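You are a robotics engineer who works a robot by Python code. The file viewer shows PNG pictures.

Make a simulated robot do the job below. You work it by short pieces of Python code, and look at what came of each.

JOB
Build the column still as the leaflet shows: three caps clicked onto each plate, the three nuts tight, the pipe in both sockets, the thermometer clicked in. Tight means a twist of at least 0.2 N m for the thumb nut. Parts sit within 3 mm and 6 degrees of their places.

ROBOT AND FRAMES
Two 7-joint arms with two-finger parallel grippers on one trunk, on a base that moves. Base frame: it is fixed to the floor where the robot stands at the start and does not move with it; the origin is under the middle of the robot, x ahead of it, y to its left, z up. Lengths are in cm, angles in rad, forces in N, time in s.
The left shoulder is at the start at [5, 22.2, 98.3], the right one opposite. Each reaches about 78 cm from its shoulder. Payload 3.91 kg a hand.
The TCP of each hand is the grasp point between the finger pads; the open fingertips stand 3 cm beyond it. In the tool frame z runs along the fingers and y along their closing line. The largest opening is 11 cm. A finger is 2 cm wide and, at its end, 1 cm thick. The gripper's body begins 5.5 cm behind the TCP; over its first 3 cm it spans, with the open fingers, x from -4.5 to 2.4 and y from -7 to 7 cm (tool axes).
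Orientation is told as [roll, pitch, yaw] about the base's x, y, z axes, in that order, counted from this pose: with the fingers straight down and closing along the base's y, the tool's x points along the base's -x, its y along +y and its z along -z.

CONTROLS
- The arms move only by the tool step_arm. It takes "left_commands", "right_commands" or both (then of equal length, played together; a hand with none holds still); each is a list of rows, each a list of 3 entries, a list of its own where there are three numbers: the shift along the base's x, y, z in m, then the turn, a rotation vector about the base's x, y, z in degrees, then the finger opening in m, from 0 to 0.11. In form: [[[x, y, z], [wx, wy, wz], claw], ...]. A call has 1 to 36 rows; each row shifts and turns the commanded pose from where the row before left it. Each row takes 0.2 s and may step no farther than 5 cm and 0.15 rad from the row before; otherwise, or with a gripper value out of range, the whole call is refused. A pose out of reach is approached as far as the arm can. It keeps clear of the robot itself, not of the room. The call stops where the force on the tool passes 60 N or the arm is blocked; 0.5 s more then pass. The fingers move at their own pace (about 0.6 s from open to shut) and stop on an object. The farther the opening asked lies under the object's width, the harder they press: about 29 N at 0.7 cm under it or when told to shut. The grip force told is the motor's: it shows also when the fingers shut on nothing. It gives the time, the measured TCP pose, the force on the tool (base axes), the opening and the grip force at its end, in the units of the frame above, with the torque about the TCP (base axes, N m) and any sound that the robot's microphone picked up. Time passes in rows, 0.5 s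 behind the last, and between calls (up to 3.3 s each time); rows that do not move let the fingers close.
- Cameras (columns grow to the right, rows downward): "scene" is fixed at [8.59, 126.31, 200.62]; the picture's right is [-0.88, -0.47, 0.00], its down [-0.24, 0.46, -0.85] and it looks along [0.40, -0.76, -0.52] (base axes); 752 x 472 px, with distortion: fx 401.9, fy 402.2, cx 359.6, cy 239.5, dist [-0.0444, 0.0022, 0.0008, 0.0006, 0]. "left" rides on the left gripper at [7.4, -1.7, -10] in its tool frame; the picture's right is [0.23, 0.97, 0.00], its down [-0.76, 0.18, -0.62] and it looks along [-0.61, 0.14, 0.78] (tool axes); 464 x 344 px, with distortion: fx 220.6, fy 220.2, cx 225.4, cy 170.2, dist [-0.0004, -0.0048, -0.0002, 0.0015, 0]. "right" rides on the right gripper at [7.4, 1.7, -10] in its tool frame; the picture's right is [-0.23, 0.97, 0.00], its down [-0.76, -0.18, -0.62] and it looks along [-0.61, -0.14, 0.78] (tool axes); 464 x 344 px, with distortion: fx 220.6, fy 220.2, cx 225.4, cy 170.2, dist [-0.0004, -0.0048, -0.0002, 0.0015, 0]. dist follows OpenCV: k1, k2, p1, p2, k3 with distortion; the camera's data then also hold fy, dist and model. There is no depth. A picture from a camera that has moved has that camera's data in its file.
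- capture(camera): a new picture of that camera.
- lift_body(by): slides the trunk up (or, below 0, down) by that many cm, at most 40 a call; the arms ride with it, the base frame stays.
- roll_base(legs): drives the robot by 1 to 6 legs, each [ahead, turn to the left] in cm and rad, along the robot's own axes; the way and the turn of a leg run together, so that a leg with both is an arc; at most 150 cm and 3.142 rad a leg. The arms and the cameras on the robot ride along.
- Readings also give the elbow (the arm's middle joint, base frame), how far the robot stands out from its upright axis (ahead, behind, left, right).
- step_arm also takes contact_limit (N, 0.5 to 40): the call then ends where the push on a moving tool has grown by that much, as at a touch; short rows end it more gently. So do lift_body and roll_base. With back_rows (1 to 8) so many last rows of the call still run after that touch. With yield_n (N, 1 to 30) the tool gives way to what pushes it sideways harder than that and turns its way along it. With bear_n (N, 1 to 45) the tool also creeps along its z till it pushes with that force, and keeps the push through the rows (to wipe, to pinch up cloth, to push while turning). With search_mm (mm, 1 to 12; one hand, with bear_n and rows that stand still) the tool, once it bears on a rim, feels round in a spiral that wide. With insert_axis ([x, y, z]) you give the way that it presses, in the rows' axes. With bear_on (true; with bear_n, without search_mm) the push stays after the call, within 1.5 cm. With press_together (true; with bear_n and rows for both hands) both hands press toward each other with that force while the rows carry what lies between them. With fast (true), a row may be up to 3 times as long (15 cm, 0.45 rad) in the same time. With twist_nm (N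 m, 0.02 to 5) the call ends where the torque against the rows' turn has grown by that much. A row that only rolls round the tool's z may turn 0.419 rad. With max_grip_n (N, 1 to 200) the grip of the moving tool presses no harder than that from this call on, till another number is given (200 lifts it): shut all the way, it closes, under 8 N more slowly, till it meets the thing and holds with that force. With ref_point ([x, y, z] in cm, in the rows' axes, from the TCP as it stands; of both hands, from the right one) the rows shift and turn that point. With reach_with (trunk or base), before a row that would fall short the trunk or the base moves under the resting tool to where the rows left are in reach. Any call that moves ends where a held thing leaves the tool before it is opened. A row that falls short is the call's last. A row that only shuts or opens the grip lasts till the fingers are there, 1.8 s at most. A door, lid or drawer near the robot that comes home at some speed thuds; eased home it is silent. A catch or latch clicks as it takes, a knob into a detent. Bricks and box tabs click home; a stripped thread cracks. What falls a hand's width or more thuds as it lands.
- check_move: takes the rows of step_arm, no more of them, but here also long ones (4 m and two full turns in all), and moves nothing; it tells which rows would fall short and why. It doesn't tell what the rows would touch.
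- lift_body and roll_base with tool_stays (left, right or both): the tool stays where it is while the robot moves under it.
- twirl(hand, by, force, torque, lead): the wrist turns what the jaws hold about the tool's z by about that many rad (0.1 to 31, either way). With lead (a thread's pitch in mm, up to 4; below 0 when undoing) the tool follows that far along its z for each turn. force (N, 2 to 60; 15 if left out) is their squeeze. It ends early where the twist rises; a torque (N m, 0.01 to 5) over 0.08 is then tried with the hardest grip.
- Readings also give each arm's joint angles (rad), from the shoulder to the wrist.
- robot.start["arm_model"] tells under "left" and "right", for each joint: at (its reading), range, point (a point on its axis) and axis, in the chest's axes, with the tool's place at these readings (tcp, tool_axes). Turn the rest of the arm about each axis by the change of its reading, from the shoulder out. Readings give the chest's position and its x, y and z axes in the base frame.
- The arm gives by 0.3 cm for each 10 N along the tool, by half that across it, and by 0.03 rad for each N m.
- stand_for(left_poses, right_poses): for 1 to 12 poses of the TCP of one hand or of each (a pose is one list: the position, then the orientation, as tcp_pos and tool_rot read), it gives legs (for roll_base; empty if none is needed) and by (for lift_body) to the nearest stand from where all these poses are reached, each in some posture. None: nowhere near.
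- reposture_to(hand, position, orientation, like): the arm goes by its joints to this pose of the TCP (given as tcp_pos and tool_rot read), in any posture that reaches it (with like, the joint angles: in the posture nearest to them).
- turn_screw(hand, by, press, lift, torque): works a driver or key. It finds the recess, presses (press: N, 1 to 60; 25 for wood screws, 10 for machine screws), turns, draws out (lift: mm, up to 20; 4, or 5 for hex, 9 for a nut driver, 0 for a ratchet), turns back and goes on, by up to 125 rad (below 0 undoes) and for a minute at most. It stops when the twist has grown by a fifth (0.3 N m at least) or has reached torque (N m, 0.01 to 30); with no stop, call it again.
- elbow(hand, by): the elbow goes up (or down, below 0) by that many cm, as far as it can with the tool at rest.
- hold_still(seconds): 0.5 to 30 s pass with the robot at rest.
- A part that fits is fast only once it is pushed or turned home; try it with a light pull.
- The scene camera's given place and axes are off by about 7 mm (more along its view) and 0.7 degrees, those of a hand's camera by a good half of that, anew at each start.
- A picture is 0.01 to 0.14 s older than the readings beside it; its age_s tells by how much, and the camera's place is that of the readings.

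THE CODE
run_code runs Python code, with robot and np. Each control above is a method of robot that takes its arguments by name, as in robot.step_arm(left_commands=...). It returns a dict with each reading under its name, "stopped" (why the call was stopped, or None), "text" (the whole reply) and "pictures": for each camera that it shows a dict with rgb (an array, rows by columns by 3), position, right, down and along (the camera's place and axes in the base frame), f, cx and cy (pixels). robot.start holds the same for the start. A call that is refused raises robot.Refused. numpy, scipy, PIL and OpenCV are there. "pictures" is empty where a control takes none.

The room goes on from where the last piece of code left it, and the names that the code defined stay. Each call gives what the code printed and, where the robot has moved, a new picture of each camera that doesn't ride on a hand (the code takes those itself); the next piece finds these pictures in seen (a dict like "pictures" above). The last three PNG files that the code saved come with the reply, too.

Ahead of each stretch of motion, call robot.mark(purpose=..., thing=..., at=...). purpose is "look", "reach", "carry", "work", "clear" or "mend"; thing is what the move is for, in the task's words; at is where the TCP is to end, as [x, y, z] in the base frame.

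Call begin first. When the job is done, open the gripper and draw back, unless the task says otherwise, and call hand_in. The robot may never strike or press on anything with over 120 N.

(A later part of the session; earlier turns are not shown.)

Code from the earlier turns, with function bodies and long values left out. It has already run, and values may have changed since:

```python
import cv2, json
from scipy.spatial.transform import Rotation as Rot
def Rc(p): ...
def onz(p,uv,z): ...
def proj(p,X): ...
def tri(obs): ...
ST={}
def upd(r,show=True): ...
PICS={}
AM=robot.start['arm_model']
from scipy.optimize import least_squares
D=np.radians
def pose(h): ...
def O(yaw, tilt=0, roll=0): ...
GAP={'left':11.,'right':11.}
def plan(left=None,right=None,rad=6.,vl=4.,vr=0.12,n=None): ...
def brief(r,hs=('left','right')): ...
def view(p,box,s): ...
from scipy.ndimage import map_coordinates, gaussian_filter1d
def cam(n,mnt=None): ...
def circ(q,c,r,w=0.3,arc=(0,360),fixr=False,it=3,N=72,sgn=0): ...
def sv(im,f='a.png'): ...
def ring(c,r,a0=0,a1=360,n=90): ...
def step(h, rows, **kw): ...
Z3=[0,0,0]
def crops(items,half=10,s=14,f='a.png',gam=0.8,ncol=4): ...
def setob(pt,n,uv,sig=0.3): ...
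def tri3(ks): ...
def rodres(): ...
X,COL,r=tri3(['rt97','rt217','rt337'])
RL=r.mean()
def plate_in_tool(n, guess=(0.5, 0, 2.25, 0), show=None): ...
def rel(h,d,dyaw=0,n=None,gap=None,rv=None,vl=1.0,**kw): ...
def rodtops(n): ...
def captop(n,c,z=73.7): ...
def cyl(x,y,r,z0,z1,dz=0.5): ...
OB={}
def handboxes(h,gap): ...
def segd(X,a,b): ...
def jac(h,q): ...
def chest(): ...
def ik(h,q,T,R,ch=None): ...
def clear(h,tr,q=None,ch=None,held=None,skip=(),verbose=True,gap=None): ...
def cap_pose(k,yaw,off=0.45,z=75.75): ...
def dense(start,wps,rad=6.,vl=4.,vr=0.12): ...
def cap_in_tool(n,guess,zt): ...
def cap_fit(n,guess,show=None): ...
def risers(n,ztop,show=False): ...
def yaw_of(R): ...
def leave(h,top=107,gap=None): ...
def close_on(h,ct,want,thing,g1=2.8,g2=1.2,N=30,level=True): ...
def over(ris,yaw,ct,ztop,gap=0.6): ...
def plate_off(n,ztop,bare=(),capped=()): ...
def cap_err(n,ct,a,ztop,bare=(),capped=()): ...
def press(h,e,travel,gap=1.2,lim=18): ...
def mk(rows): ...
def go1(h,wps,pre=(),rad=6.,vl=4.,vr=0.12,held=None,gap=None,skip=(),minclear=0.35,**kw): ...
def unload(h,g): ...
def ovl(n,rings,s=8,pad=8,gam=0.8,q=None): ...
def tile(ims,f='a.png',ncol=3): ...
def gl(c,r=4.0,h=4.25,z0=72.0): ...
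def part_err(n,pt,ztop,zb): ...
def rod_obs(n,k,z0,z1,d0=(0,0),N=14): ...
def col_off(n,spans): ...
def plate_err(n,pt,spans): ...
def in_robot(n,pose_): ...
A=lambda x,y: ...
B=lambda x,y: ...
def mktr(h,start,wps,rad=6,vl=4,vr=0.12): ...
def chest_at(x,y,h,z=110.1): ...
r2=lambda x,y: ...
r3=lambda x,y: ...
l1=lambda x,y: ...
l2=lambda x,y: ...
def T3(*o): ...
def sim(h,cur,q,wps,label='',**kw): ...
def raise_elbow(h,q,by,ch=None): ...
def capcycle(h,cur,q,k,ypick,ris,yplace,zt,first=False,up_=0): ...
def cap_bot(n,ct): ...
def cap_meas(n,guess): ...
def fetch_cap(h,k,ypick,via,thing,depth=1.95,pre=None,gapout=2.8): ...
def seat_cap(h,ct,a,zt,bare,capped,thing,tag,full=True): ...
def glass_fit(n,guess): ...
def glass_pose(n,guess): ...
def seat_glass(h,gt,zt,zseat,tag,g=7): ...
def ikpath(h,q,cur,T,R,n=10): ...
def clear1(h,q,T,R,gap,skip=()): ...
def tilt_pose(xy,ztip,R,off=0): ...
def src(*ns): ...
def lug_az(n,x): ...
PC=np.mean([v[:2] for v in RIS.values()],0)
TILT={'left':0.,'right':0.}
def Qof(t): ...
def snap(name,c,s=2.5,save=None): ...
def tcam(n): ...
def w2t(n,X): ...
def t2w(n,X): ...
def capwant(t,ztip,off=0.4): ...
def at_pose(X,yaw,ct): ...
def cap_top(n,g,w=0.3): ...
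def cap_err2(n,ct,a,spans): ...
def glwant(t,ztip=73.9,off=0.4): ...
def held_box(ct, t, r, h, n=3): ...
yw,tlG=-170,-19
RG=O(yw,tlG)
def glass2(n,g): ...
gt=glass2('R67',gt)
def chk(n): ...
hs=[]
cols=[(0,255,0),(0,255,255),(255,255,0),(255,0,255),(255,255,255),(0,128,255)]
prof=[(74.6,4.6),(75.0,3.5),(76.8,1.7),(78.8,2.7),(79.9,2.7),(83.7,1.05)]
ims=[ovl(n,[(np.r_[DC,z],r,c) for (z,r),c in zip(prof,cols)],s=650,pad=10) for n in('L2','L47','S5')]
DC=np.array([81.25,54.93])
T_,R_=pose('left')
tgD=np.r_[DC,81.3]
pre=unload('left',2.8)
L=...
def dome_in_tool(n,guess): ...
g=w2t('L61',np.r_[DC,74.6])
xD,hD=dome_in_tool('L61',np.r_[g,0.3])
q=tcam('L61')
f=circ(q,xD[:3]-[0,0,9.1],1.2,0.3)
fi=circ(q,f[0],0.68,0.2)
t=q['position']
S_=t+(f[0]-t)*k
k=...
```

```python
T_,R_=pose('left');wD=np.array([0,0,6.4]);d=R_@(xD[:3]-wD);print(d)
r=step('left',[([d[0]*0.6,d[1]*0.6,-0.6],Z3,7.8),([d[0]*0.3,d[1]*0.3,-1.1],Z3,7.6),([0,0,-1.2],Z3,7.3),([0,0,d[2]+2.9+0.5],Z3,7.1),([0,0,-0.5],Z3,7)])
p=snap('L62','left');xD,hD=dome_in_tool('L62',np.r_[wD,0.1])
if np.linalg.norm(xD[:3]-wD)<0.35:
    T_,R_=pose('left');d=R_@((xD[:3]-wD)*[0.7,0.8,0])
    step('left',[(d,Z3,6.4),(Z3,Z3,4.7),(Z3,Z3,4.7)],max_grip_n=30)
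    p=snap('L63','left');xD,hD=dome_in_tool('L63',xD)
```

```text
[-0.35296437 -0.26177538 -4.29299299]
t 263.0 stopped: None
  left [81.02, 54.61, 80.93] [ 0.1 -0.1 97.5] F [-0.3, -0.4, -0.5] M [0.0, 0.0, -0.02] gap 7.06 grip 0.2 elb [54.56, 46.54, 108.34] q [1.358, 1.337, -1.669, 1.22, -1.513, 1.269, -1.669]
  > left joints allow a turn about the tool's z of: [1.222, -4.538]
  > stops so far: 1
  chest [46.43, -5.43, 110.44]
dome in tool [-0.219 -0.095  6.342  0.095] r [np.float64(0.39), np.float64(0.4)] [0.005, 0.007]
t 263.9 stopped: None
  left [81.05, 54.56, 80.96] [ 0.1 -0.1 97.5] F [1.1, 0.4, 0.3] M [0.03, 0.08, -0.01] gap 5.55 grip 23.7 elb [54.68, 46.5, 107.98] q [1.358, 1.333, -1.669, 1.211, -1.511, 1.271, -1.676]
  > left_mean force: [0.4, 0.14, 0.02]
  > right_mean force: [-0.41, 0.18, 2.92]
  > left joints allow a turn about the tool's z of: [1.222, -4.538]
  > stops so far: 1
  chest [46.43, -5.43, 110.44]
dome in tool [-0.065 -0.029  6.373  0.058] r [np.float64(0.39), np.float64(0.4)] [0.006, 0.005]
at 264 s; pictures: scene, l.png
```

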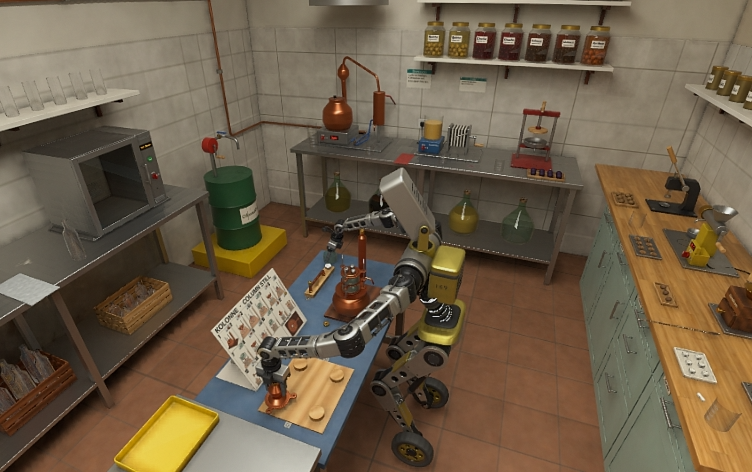

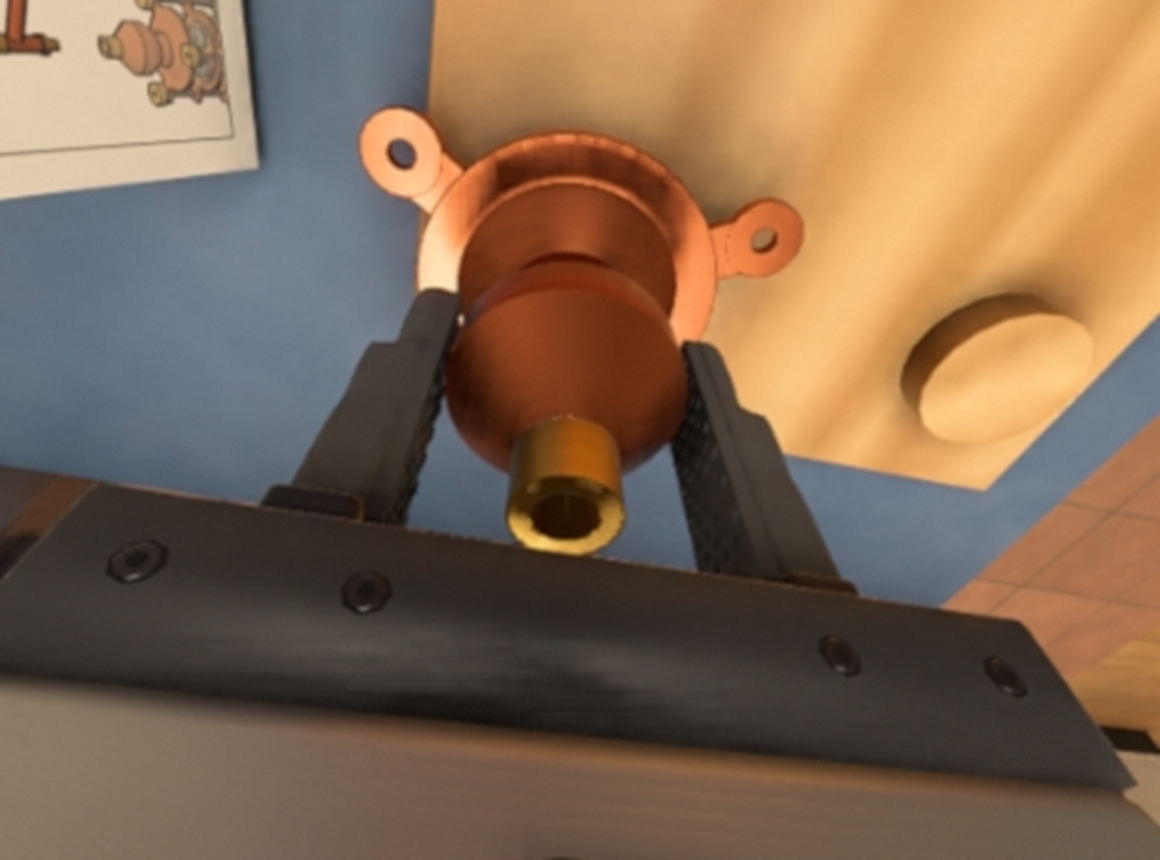

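```python
OB.pop('glassC',None);T_,R_=pose('right');Rp=O(-142.5,tlG)
plG=at_pose(np.r_[PC,97.0+4.2],-142.5,gt)
Lp=[(T_+[0,0,9],RG,7),(np.array([104,-22,101.]),O(-155,tlG),7),(np.array([95,-8,108.7]),Rp,7),(np.r_[plG[:2],108.7],Rp,7),(plG,Rp,7)]
sim('right',(T_,R_,8),np.array(ST['right_joint angles']),Lp,skip=('table',),held=held_box(gt,tlG,4,4.2),gap=8)
robot.mark(purpose='carry',thing='third glass',at=(plG-[0,0,2.9]).tolist())
r=go1('right',Lp,skip=('table',),held=held_box(gt,tlG,4,4.2),gap=8)
p=snap('R68','right');g2=glass2('R68',gt);print(g2)
ds=plate_off('R68',96.15-0.68,[],[277.5,37.5,157.5]);w=t2w('R68',gt+[0,0,4.2]);e=PC+np.median(ds,0)-w[:2];print(e,w[2])
```

```text
20 right clear {'rt337': (1.2, 17), 'rt97': (1.4, 19), 'rt217': (1.5, 19), 'stack': (2.8, 19), 'rack': (3.5, 0), 'thermo': (4.2, 0), 'cond': (5.1, 19)} ikerr 0.0002 q [ 2.11  0.47 -1.74  2.14 -1.42  1.23  1.12] elbow [ 78.5 -36.1 124.2]
right clear {'rt337': (1.2, 17), 'rt97': (1.4, 19), 'rt217': (1.5, 19), 'stack': (2.8, 19), 'rack': (3.5, 0), 'thermo': (4.2, 0), 'cond': (5.1, 19)} ikerr 0.0002 q [ 2.11  0.47 -1.74  2.14 -1.42  1.23  1.12] elbow [ 78.5 -36.1 124.2]
t 268.4 stopped: None
  right [81.63, -3.86, 101.73] [   0.2   18.7 -142.9] F [0.0, 0.4, -0.9] M [0.01, -0.03, 0.01] gap 7.89 grip 13.8 elb [78.54, -35.83, 124.18] q [2.101, 0.459, -1.745, 2.138, -1.428, 1.236, 1.129]
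  > right joints allow a turn about the tool's z of: [1.92, -4.014]
  > stops so far: 1
  chest [46.4, -5.44, 110.56]
 inner [0.635 0.004 0.697] 3.565 0.01 outer [0.655 0.002 0.697] 3.987 0.013
[0.6464389  0.00379133 0.68883218]
 cap 277.5 [-0.045 -0.098] 0.804 0.009
 cap 37.5 [-0.003 -0.109] 0.808 0.007
 cap 157.5 [-0.033 -0.081] 0.805 0.01
[-0.00769156 -0.06801226] 96.84980125662914
at 268 s; pictures: scene, r.png
```

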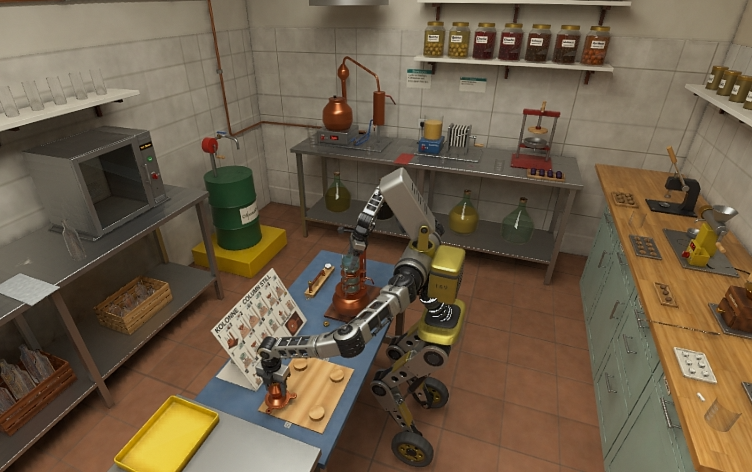

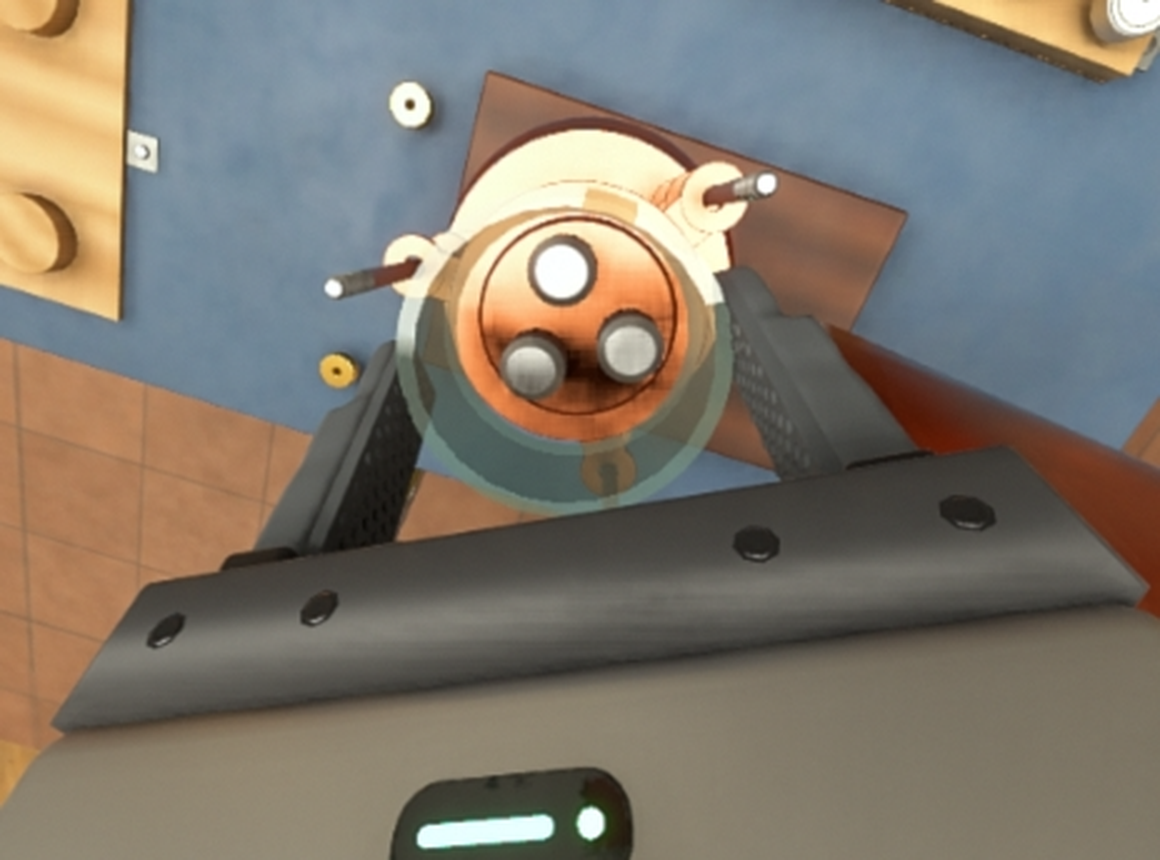

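```python
rel('right',[e[0]*0.7,e[1]*0.7,-(w[2]-94.0-0.75)],rv=np.degrees(Rot.from_matrix(O(-142.9,tlG)@pose('right')[1].T).as_rotvec()),vl=0.6)
p=snap('R69','right',save=False)
ds=plate_off('R69',96.15-0.68,[],[277.5,37.5,157.5]);w=t2w('R69',gt+[0,0,4.2]);e=PC+np.median(ds,0)-w[:2];print(e,w[2]);hh=w[2]-94.0
if np.linalg.norm(e)<0.17:
    step('right',[([e[0]*0.8,e[1]*0.8,-0.1],Z3,7)]+[([0,0,-0.15],Z3,7)]*int(np.ceil((hh+0.25)/0.15)),contact_limit=5)
    p=snap('R70','right');g2=glass2('R70',gt);ds=plate_off('R70',96.15-0.68,[],[277.5,37.5,157.5]);w=t2w('R70',g2+[0,0,4.2]);print(g2,PC+np.median(ds,0)-w[:2],w[2])
```

```text
t 269.6 stopped: None
  right [81.61, -3.82, 99.59] [   0.2   18.7 -142.9] F [-0.3, -0.4, -1.2] M [0.02, -0.02, -0.01] gap 7.89 grip 14.5 elb [79.17, -35.73, 123.13] q [2.065, 0.454, -1.78, 2.159, -1.492, 1.208, 1.161]
  > right joints allow a turn about the tool's z of: [2.793, -4.014]
  > stops so far: 1
  chest [46.42, -5.45, 110.55]
 cap 277.5 [-0.117 -0.033] 0.801 0.007
 cap 37.5 [-0.086 -0.052] 0.805 0.005
 cap 157.5 [-0.091 -0.029] 0.799 0.01
[-0.03419292 -0.00050411] 94.71573668644668
t 271.6 stopped: stopped in row 8 (right hand): the force on the tool changed by as much as was asked; the commanded pose now lies on the row's line, as far along as the tool got
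  right [81.75, -3.84, 99.06] [ 1.00e-01  1.91e+01 -1.43e+02] F [-0.6, 0.4, -0.3] M [-0.01, 0.03, 0.03] gap 7.89 grip 14.4 elb [79.35, -35.89, 122.88] q [2.054, 0.454, -1.791, 2.169, -1.522, 1.196, 1.176]
  > right joints allow a turn about the tool's z of: [2.793, -4.014]
  > stops so far: 1
  > stopped in row 8 (right hand): the force on the tool changed by as much as was asked; the commanded pose now lies on the row's line, as far along as the tool got
  chest [46.41, -5.45, 110.55]
 inner [0.632 0.002 0.697] 3.564 0.011 outer [0.647 0.001 0.697] 3.983 0.007
 cap 277.5 [-0.057 -0.047] 0.803 0.011
 cap 37.5 [-0.02  -0.049] 0.811 0.006
 cap 157.5 [-0.056 -0.029] 0.808 0.011
[0.63949795 0.00149857 0.69652731] [-0.09963497 -0.05799837] 94.21762409747177
at 272 s; pictures: scene, r.png
```

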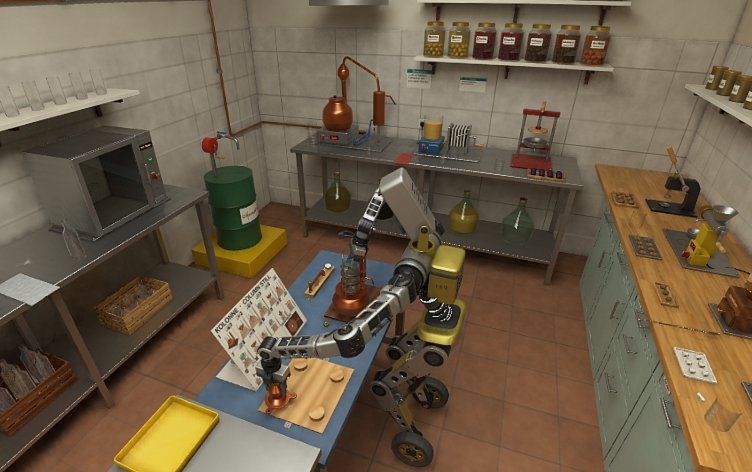

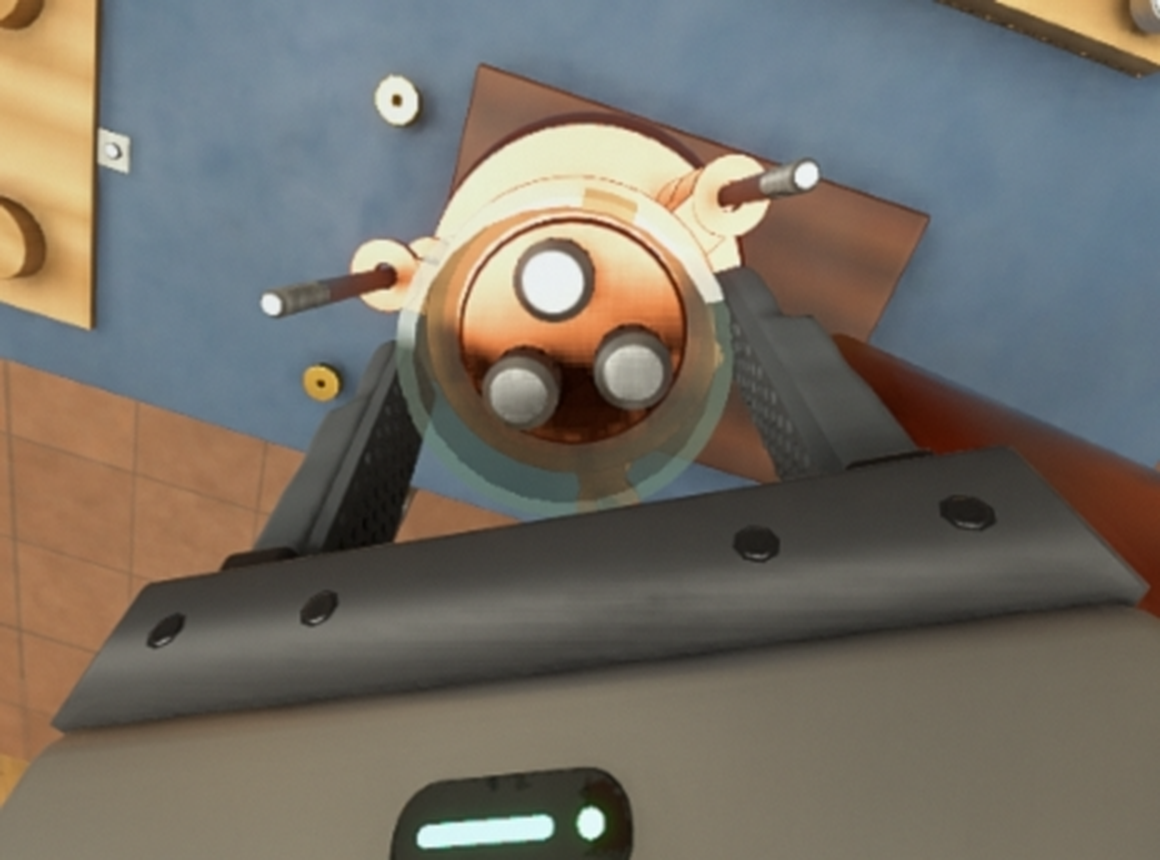

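```python
robot.mark(purpose='clear',thing='third glass',at=pose('right')[0].tolist())
step('right',[(Z3,Z3,9.2),(Z3,Z3,9.2)])
p=snap('R71','right',save=False);g2=glass2('R71',gt);ds=plate_off('R71',96.15-0.68,[],[277.5,37.5,157.5]);w=t2w('R71',g2);print(g2,PC+np.median(ds,0)-w[:2],w)
a=view(PICS['L54'],(40,85,120,150),9);b=view(PICS['L54'],(345,145,425,210),9);c=view(PICS['R60'],(340,100,420,165),9)
d_=np.rot90(view(PICS['L51'],(0,120,130,220),6),-1)
tile([a,b,c,d_],'a.png',ncol=2)
# leaflet views
for n,p in PICS.items():
    if n.startswith('_'): continue
    q=cam(n);X=np.array([95.5,33,77.]);Xc=(X-q['position'])@Rc(q)
    if Xc[2]/np.linalg.norm(Xc)>0.6:
        uv=proj(q,[X])[0];H_,W_=p['rgb'].shape[:2]
        if 0<uv[0]<W_ and 0<uv[1]<(200 if p['cam']!='scene' else H_): print(n,uv.round(),round(np.linalg.norm(Xc)),end='; ')
```

```text
t 272.4 stopped: None
  right [81.71, -3.88, 99.06] [ 1.000e-01  1.910e+01 -1.424e+02] F [0.1, -0.3, -0.5] M [-0.02, -0.01, -0.02] gap 9.2 grip 0.1 elb [79.32, -36.03, 122.95] q [2.053, 0.457, -1.789, 2.173, -1.522, 1.194, 1.168]
  > left_mean force: [0.53, 0.26, 0.44]
  > right_mean force: [-0.12, 0.2, -0.12]
  > right joints allow a turn about the tool's z of: [2.793, -4.014]
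  > stops so far: 1
  chest [46.41, -5.45, 110.55]
 inner [0.685 0.007 0.697] 3.563 0.01 outer [0.699 0.008 0.697] 3.99 0.01
 cap 277.5 [-0.059 -0.032] 0.802 0.008
 cap 37.5 [-0.021 -0.046] 0.807 0.006
 cap 157.5 [-0.048 -0.02 ] 0.804 0.007
[0.69370089 0.0085225  0.68753352] [-0.07521839 -0.04917745] [82.24716934 -3.48415306 98.36242417]
L1 [351. 173.] 70; Traceback (most recent call last):
  File "code139", line 14, in <module>
    if 0<uv[0]<W_ and 0<uv[1]<(200 if p['cam']!='scene' else H_): print(n,uv.round(),round(np.linalg.norm(Xc)),end='; ')
                                      ~^^^^^^^
KeyError: 'cam'
at 272 s; pictures: scene, a.png
```

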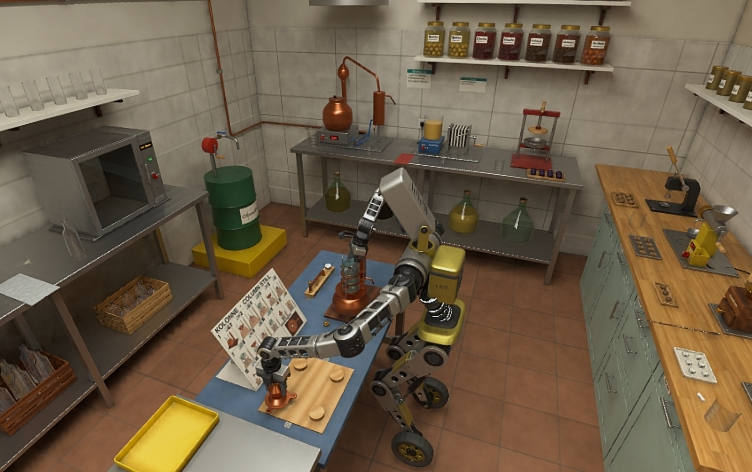

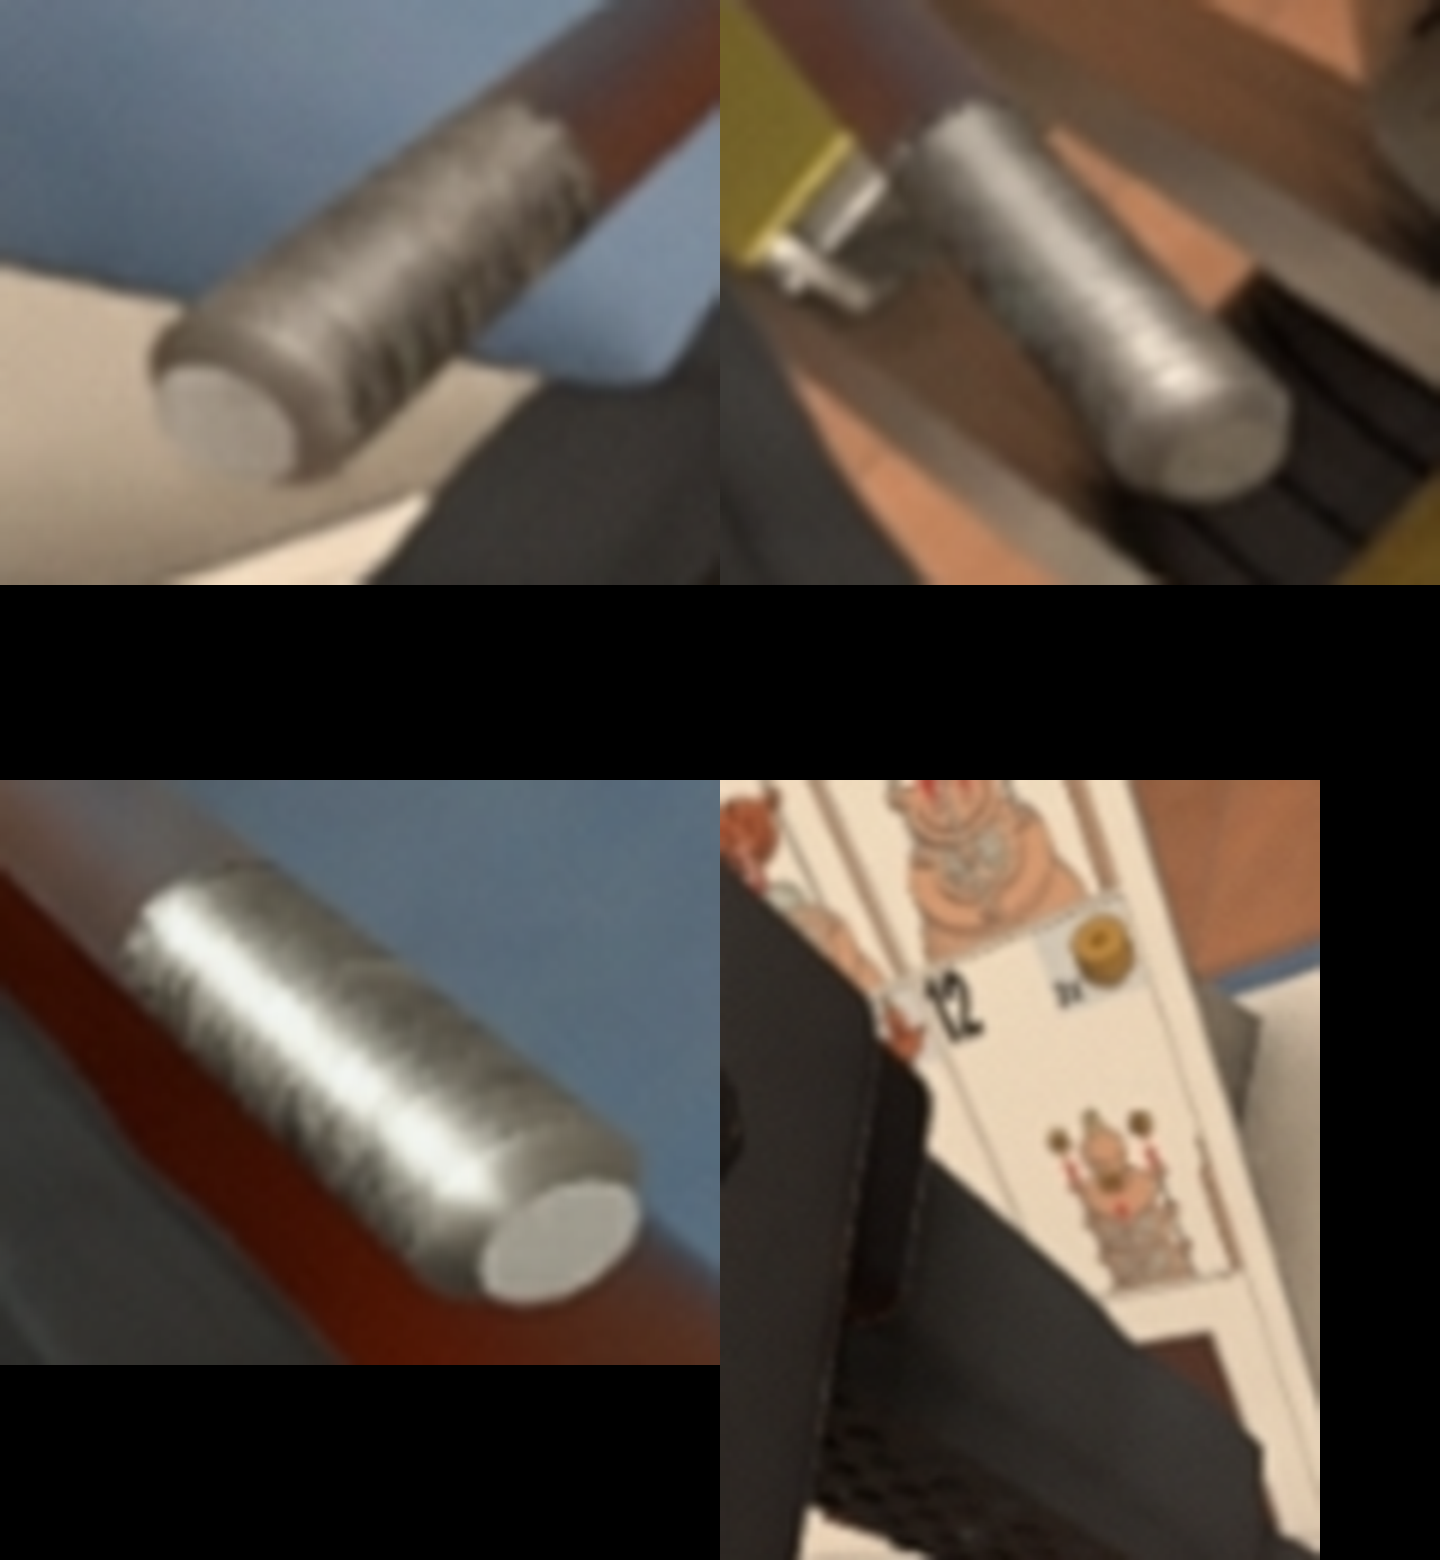

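```python
NUT={1:np.array([67.5,10.8,73.1]),2:np.array([70.5,-26.5,73.1]),3:np.array([87.0,11.6,73.1])}
ims=[]
for k,X in NUT.items():
    obs=[]
    for n,p in PICS.items():
        if n.startswith('_') or p.get('cam','scene')=='scene': continue
        q=cam(n);Xc=(X-q['position'])@Rc(q)
        if Xc[2]/np.linalg.norm(Xc)<0.6: continue
        uv=proj(q,[X])[0]
        if not(12<uv[0]<452 and 12<uv[1]<215): continue
        u=proj(q,ring(X,0.8,n=12)).round().astype(int);col=p['rgb'][u[:,1],u[:,0]].astype(float)
        if np.all((col[:,0]>col[:,2]*1.05)&(col[:,1]>col[:,0]*0.66)&(col[:,0]>90)): obs.append((np.linalg.norm(Xc),n,uv))
    obs.sort(key=lambda o:o[0]);print(k,[(n,round(d)) for d,n,uv in obs][:40])
    for d,n,uv in obs[:4]:
        h=int(2.6*220/d)+2;b=view(PICS[n],(int(uv[0]-h),int(uv[1]-h),int(uv[0]+h),int(uv[1]+h)),360/(2*h)).copy();cv2.putText(b,f'{k} {n}',(5,20),0,0.7,(255,255,0),2);ims.append(b)
    globals()[f'obsN{k}']=obs
tile(ims,'a.png',ncol=4)
```

```text
1 [('L11', 36), ('L12', 36), ('L36', 38), ('L37', 38), ('L35', 38), ('L43', 39), ('L44', 39), ('R54', 39), ('R56', 39), ('R55', 40), ('L34', 40), ('R59', 40), ('R60', 40), ('RG2c', 40), ('R6b', 40), ('R6a', 41), ('RG2a', 42), ('R64', 43), ('R71', 44), ('R70', 44), ('R69', 45), ('R63', 45), ('R62', 45), ('R61', 46), ('R68', 47), ('L45', 51), ('L1', 54), ('L0', 54), ('R10', 67), ('R12', 67), ('R11', 67), ('R8', 67), ('R7', 67), ('R9', 67), ('R16', 67), ('R3', 67), ('R18', 67), ('R6', 67), ('R30', 67), ('R43', 67)]
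2 [('R57', 21), ('R52', 42), ('R51', 44), ('R53', 44), ('R50', 45), ('R5b', 45), ('R54', 45), ('R59', 45), ('R60', 45), ('R56', 45), ('R55', 46), ('L57', 46), ('R6b', 46), ('R5a', 46), ('R6a', 47), ('L56', 47), ('L55', 48), ('R64', 49), ('R63', 50), ('R62', 50), ('R61', 51), ('L1', 61), ('R0', 62), ('R1', 62)]
3 [('L14', 13), ('L13', 13), ('L24', 31), ('L23', 32), ('L22', 32), ('L11', 32), ('L12', 33), ('L29', 33), ('L31', 33), ('L17', 33), ('L18', 33), ('R52', 34), ('L30', 34), ('L28', 34), ('L36', 34), ('L37', 34), ('L35', 35), ('L16', 35), ('R51', 35), ('L43', 35), ('L44', 35), ('L34', 36), ('R50', 37), ('L21', 37), ('L10', 38), ('L27', 39), ('L57', 39), ('L15', 39), ('L56', 41), ('L60', 42), ('L55', 42), ('L59', 44), ('L58', 45), ('L45', 48), ('L2', 53), ('L1', 62), ('R2', 64), ('R37', 69), ('R1', 80)]
at 272 s; pictures: a.png
```

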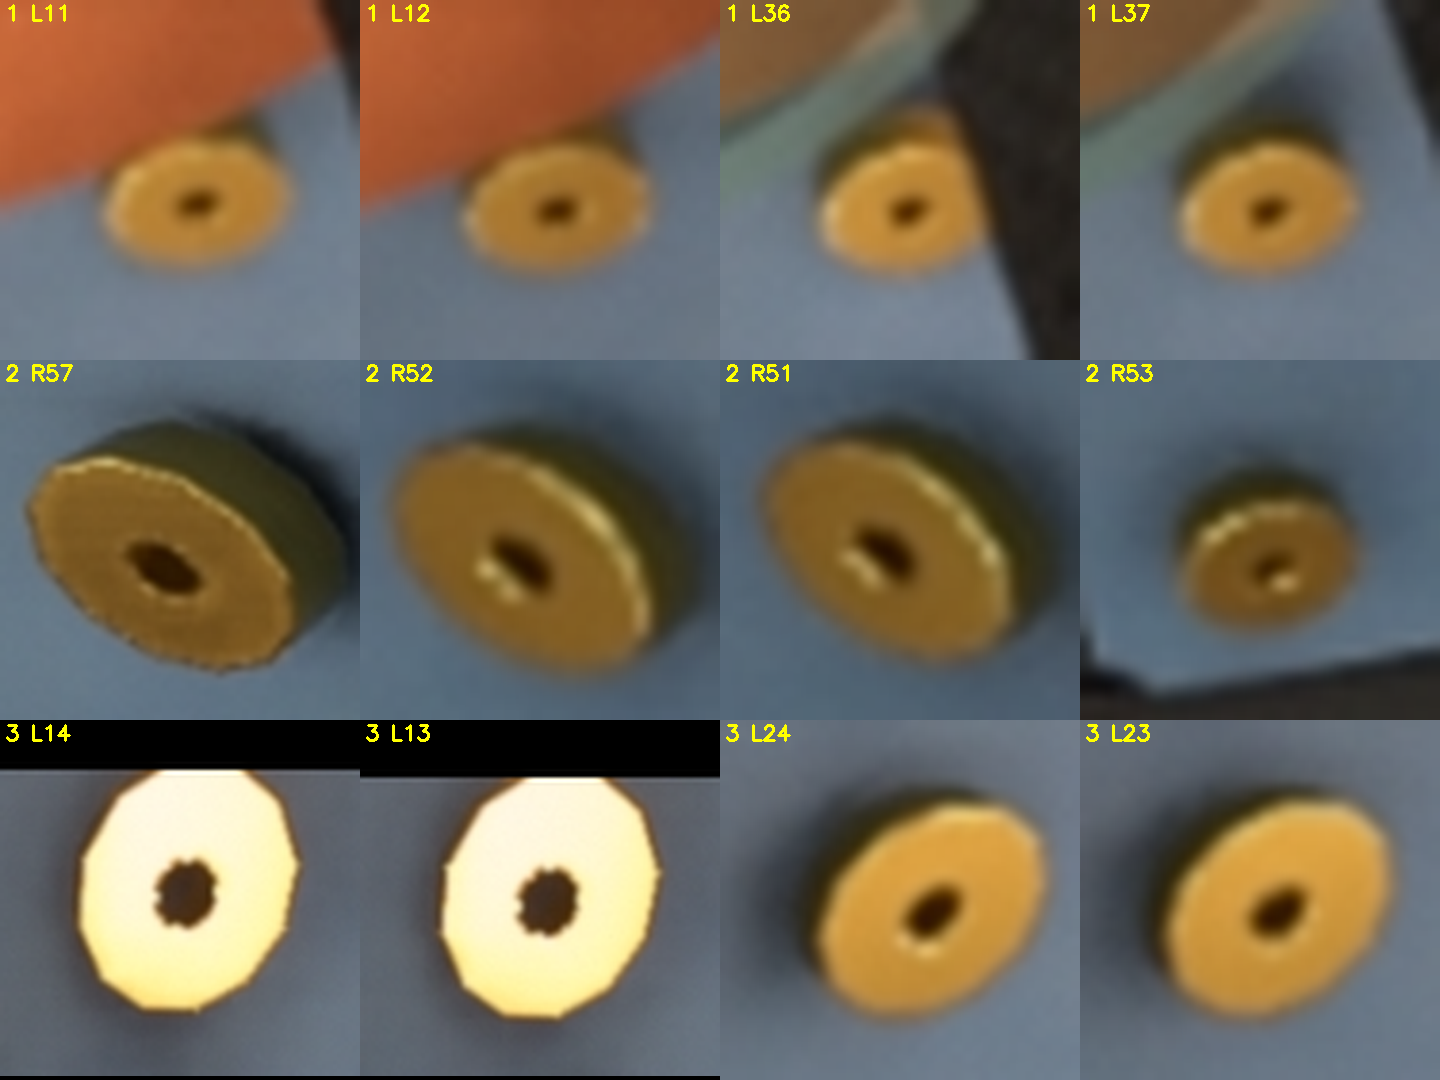

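```python
def nut_flats(q,c,r,N=144):
    # radius against azimuth -> phase of the 12 flats (azimuth of a flat's normal, mod 30)
    img=q['rgb'].astype(float);a=D(np.linspace(0,360,N,endpoint=False));u=np.c_[np.cos(a),np.sin(a),0*a];rs=r+np.linspace(-0.15,0.15,61)
    uv=proj(q,(np.array(c)+u[:,None]*rs[None,:,None]).reshape(-1,3)).reshape(N,61,2)
    I=np.stack([map_coordinates(img[...,j],[uv[...,1],uv[...,0]],order=3,mode='nearest') for j in range(3)],-1)
    g=np.linalg.norm(gaussian_filter1d(I,3,axis=1,order=1,mode='nearest'),axis=2);j=g.argmax(1);re=rs[j];ok=(j>5)&(j<55)&(uv[...,1].min(1)>1)
    A=np.c_[np.ones(N),np.cos(a),np.sin(a),np.cos(2*a),np.sin(2*a),np.cos(12*a),np.sin(12*a)][ok]
    s=least_squares(lambda x:A@x-re[ok],np.r_[r,np.zeros(6)],loss='cauchy',f_scale=0.02).x
    return (np.degrees(np.arctan2(s[6],s[5]))/12+15)%30,np.hypot(s[5],s[6]),s[0]
for k,ns in((1,['L37','R54','R56','R60','R64','R71','R68']),(2,['R57','R52','R53','L57','L55','R64']),(3,['L14','L13','L24','L22','L57','R52'])):
    o=[]
    for n in ns:
        q=cam(n);f=circ(q,NUT[k],1.45,0.35);f=circ(q,f[0],f[1],0.15);o.append((q,f[3]));print(k,n,f[0].round(2),round(f[1],3),round(f[2],3),np.round(nut_flats(q,f[0],f[1]),3))
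    X,e=tri(o);print(' ->',X.round(2),np.round(e,2));NUT[k]=X
```

```text
1 L37 [67.22 11.2  73.1 ] 1.356 0.02 [1.496e+01 1.400e-02 1.350e+00]
1 R54 [67.22 10.99 73.1 ] 1.323 0.018 [1.066e+01 9.000e-03 1.323e+00]
1 R56 [67.18 10.97 73.1 ] 1.322 0.02 [11.506  0.018  1.329]
1 R60 [67.26 10.81 73.1 ] 1.61 0.054 [1.1556e+01 6.0000e-03 1.6390e+00]
1 R64 [67.16 10.97 73.1 ] 1.315 0.026 [1.4648e+01 1.1000e-02 1.3220e+00]
1 R71 [67.16 11.05 73.1 ] 1.313 0.021 [1.3087e+01 9.0000e-03 1.3120e+00]
1 R68 [67.23 10.98 73.1 ] 1.305 0.017 [1.8018e+01 3.0000e-03 1.3130e+00]
 -> [67.44 10.84 73.49] [0.07 0.04 0.01 0.16 0.03 0.09 0.04]
2 R57 [ 70.07 -26.23  73.1 ] 1.369 0.016 [4.276 0.019 1.37 ]
2 R52 [ 70.38 -26.88  73.1 ] 1.36 0.027 [3.359 0.006 1.353]
2 R53 [ 70.24 -26.77  73.1 ] 1.357 0.026 [1.0254e+01 5.0000e-03 1.3540e+00]
2 L57 [ 70.26 -26.49  73.1 ] 1.348 0.028 [3.048 0.004 1.342]
2 L55 [ 70.29 -26.53  73.1 ] 1.336 0.021 [4.603e+00 1.000e-03 1.337e+00]
2 R64 [ 70.19 -26.65  73.1 ] 1.343 0.043 [4.684 0.006 1.351]
 -> [ 70.4  -26.42  73.42] [0.05 0.14 0.1  0.14 0.09 0.03]
3 L14 [87.02 11.56 73.1 ] 1.309 0.012 [18.9    0.019  1.31 ]
3 L13 [86.95 11.61 73.1 ] 1.308 0.01 [18.52   0.019  1.31 ]
3 L24 [87.02 11.83 73.1 ] 1.319 0.014 [1.8773e+01 1.4000e-02 1.3180e+00]
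3 L22 [87.   11.81 73.1 ] 1.319 0.011 [1.8317e+01 1.3000e-02 1.3200e+00]
3 L57 [86.97 11.79 73.1 ] 1.304 0.011 [1.8001e+01 1.0000e-02 1.3020e+00]
3 R52 [87.05 11.61 73.1 ] 1.298 0.014 [1.9056e+01 1.8000e-02 1.2990e+00]
 -> [86.97 11.64 73.3 ] [0.12 0.04 0.09 0.09 0.08 0.1 ]
at 272 s; pictures: none, as the robot has not moved
```

```python
print(np.round(AM['right']['range'],2).tolist(),np.round(AM['left']['range'],2).tolist())
NUT={1:np.array([67.36,10.9,73.4]),2:np.array([70.38,-26.45,73.4]),3:np.array([86.98,11.63,73.4])};FLAT={1:12.5,2:4.,3:18.6}
OB['stack']=(np.vstack([OB['stack'][0]]+[ring(np.r_[COL[:2],z],4.0,n=40) for z in(95,96,97,98.35)]),0)
DOMEON=(np.vstack([ring(np.r_[COL[:2],98.75+z],r,n=48) for z,r in((0,4.62),(0.3,3.45),(1,2.9),(3.6,2.4),(4.4,2.85),(5,2.85),(5.5,2.8),(7.5,1.1),(8.4,1.05),(9.2,1.05))]),0)
cur=(*pose('right'),GAP['right']);q=np.array(ST['right_joint angles']);T_,R_=cur[:2]
for yw in(-146,-116,-86,-56):
    tg=NUT[2]+[0,0,2.1]
    L=[(T_+[0,0,3],R_,9.2),(T_+[-0.5,-0.4,8],O(-142.5,-15),8),(np.array([72,-12,107.]),O((yw-142.5)/2,-5),5),(np.r_[tg[:2]+[0,1],97],O(yw),4),(tg+[0,0,8],O(yw),4),(tg,O(yw),4)]
    c2,q2=sim('right',cur,q,L,f'nut2 {yw}',skip=('table','dome'))
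    cm,tr=plan(right=L);print(len(cm['right_commands']),robot.check_move(right_commands=cm['right_commands'][:36])['text'])
```

```text
[[-1.15, 2.97], [-0.4, 2.57], [-2.57, 2.57], [0.03, 2.51], [-2.86, 2.86], [-2.01, 2.01], [-3.0, 3.0]] [[-1.15, 2.97], [-0.4, 2.57], [-2.57, 2.57], [0.03, 2.51], [-2.86, 2.86], [-2.01, 2.01], [-3.0, 3.0]]
nut2 -146 17 right clear {'stack': (0.6, 1), 'rt97': (1.5, 1), 'rt337': (1.5, 1), 'cond': (1.8, 9), 'rt217': (2.3, 0), 'cond/arm': (5.0, 12)} ikerr 0.0505 q [ 1.7   1.02 -2.56  2.47 -2.3   1.01  1.14] elbow [ 72.7 -50.  111. ]
17 right hand would fall short: row 9, 10, 11, 12, 13, 14, 15, 16, 17 (row 9: joint 4 at its end (1 is at the shoulder); short by 3.8 cm and 0.017 rad; another posture of the arm reaches the last pose; with reach_with the robot looks for a place from which the rows are in reach)
nut2 -116 17 right clear {'stack': (0.6, 1), 'rt97': (1.5, 1), 'rt337': (1.5, 1), 'rt217': (2.3, 0), 'cond': (3.5, 13), 'cond/arm': (5.0, 12)} ikerr 0.0505 q [ 1.7   1.02 -2.56  2.47 -2.3   1.01  0.61] elbow [ 72.7 -50.  111. ]
17 right hand would fall short: row 9, 10, 11, 12, 13, 14, 15, 16, 17 (row 9: joint 4 at its end (1 is at the shoulder); short by 3.6 cm and 0.052 rad; another posture of the arm reaches the last pose; with reach_with the robot looks for a place from which the rows are in reach)
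nut2 -86 19 right clear {'stack': (0.6, 1), 'rt97': (1.5, 1), 'rt337': (1.5, 1), 'rt217': (2.3, 0), 'cond': (4.6, 10), 'cond/arm': (5.0, 14)} ikerr 0.0505 q [ 1.7   1.02 -2.56  2.47 -2.3   1.01  0.09] elbow [ 72.7 -50.  111. ]
19 right hand would fall short: row 11, 12, 13, 14, 15, 16, 17, 18, 19 (row 11: joint 4 at its end (1 is at the shoulder); short by 3.9 cm and 0.122 rad; another posture of the arm reaches the last pose; with reach_with the robot looks for a place from which the rows are in reach)
nut2 -56 23 right clear {'stack': (0.6, 1), 'rt97': (1.5, 1), 'rt337': (1.5, 1), 'rt217': (2.3, 0), 'cond': (4.7, 0), 'cond/arm': (5.0, 18)} ikerr 0.0503 q [ 1.7   1.02 -2.56  2.47 -2.3   1.01 -0.43] elbow [ 72.7 -50.  111. ]
23 right hand would fall short: row 14, 15, 16, 17, 18, 19, 20, 21, 22, 23 (row 14: joint 4 at its end (1 is at the shoulder); short by 2.3 cm and 0.105 rad; another posture of the arm reaches the last pose; with reach_with the robot looks for a place from which the rows are in reach)
at 272 s; pictures: scene
```

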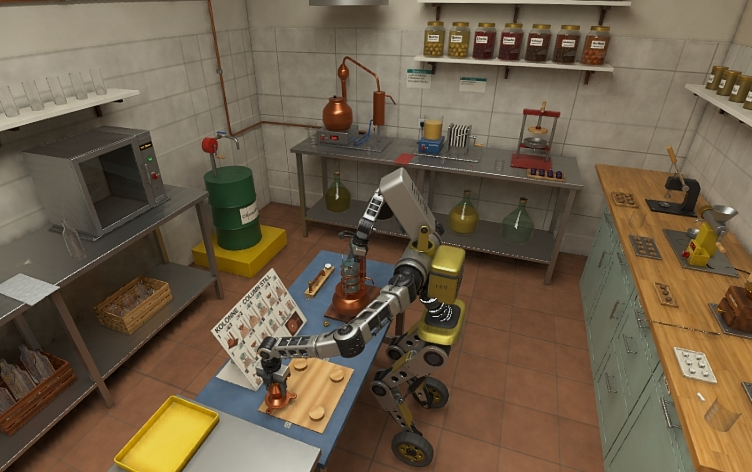

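```python
cp,cR=chest();ch8=(cp+[0,0,8],cR)
print(OB['cond'][0].min(0),OB['cond'][0].max(0))
cur8=(T_+[0,0,8],R_,9.2)
for yw in(-86,-56,-26):
    tg=NUT[2]+[0,0,2.1]
    L=[(np.array([76.5,-9,107.]),O(-125,-5),6),(np.array([74,-15.5,97.]),O(yw-10),4),(np.array([73,-22,86.]),O(yw),4),(tg+[0,0,5],O(yw),4),(tg,O(yw),4)]
    c2,q2=sim('right',cur8,q,L,f'nut2 {yw}',skip=('table','dome'),ch=ch8)
```

```text
[ 81.88193745 -20.68194827  73.        ] [ 86.48193745 -16.15183261 107.95      ]
nut2 -86 17 right clear {'rt217': (0.8, 10), 'cond': (1.6, 9), 'stack': (3.3, 12), 'rt97': (4.3, 0), 'rt337': (4.3, 0), 'cond/arm': (4.9, 12)} ikerr 0.0001 q [ 1.34  0.94 -2.43  2.23 -2.48  0.93  0.13] elbow [ 73.7 -48.4 112.9]
nut2 -56 21 right clear {'cond': (1.7, 14), 'rt217': (3.2, 5), 'rt97': (4.3, 0), 'rt337': (4.3, 0), 'stack': (4.5, 8), 'cond/arm': (4.9, 16)} ikerr 0.0002 q [ 1.32  0.96 -2.41  2.23 -2.47  0.94 -0.41] elbow [ 73.3 -48.7 112.7]
nut2 -26 25 right clear {'cond': (2.3, 14), 'rt217': (2.7, 17), 'stack': (3.6, 15), 'rt97': (4.3, 0), 'rt337': (4.3, 0), 'cond/arm': (4.9, 20)} ikerr 0.0002 q [ 1.31  0.97 -2.38  2.23 -2.47  0.95 -0.95] elbow [ 73.  -48.9 112.4]
at 272 s; pictures: none, as the robot has not moved
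```

```python
robot.mark(purpose='clear',thing='third glass',at=(T_+[0,0,8]).tolist())
r=upd(robot.lift_body(by=8,contact_limit=12),False);brief(r)
p=snap('L64','left',save=False);xD2,_=dome_in_tool('L64',xD)
p=snap('R72','right')
cur=(*pose('right'),9.2);q=np.array(ST['right_joint angles'])
for yw in(-56,-26):
    tg=NUT[2]+[0,0,2.1]
    L=[(np.array([76,-9,107.]),O(-120,-5),6),(np.array([72.8,-16,98.]),O(yw-15),4),(np.array([72.3,-22,85.]),O(yw),4),(tg+[0,0,5],O(yw),4),(tg,O(yw),4)]
    c2,q2=sim('right',cur,q,L,f'nut2 {yw}',skip=('table','dome'))
    cm,tr=plan(right=L);print(len(cm['right_commands']),robot.check_move(right_commands=cm['right_commands'][:36])['text'])
```

```text
t 277.9 stopped: None
  left [81.06, 54.73, 88.89] [ 0.1  0.1 97.5] F [0.4, 0.0, -5.0] M [0.01, -0.03, -0.01] gap 5.55 grip 23.4 elb [54.93, 46.44, 116.32] q [1.356, 1.333, -1.667, 1.211, -1.51, 1.269, -1.677]
  right [81.68, -4.01, 106.87] [ 1.000e-01  1.910e+01 -1.424e+02] F [0.5, -0.7, 0.0] M [0.01, -0.02, 0.02] gap 9.2 grip 0.1 elb [79.15, -35.81, 130.97] q [2.051, 0.459, -1.787, 2.175, -1.524, 1.196, 1.168]
  > stops so far: 1
  chest [46.4, -5.42, 118.52]
dome in tool [-0.064 -0.032  6.453 -0.118] r [np.float64(0.4), np.float64(0.28)] [0.005, 0.02]
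nut2 -56 20 right clear {'cond': (2.4, 11), 'rt217': (3.4, 7), 'rt97': (4.3, 0), 'rt337': (4.3, 0), 'stack': (5.0, 7), 'cond/arm': (5.5, 15)} ikerr 0.0005 q [ 1.34  0.95 -2.43  2.23 -2.48  0.93 -0.39] elbow [ 73.6 -48.5 112.9]
20 every row is in reach
nut2 -26 25 right clear {'rt217': (3.0, 9), 'cond': (3.0, 14), 'rt97': (4.3, 0), 'rt337': (4.3, 0), 'stack': (4.5, 10), 'cond/arm': (5.5, 20)} ikerr 0.0004 q [ 1.33  0.96 -2.41  2.23 -2.47  0.94 -0.93] elbow [ 73.4 -48.6 112.7]
25 every row is in reach
at 278 s; pictures: scene, r.png
```

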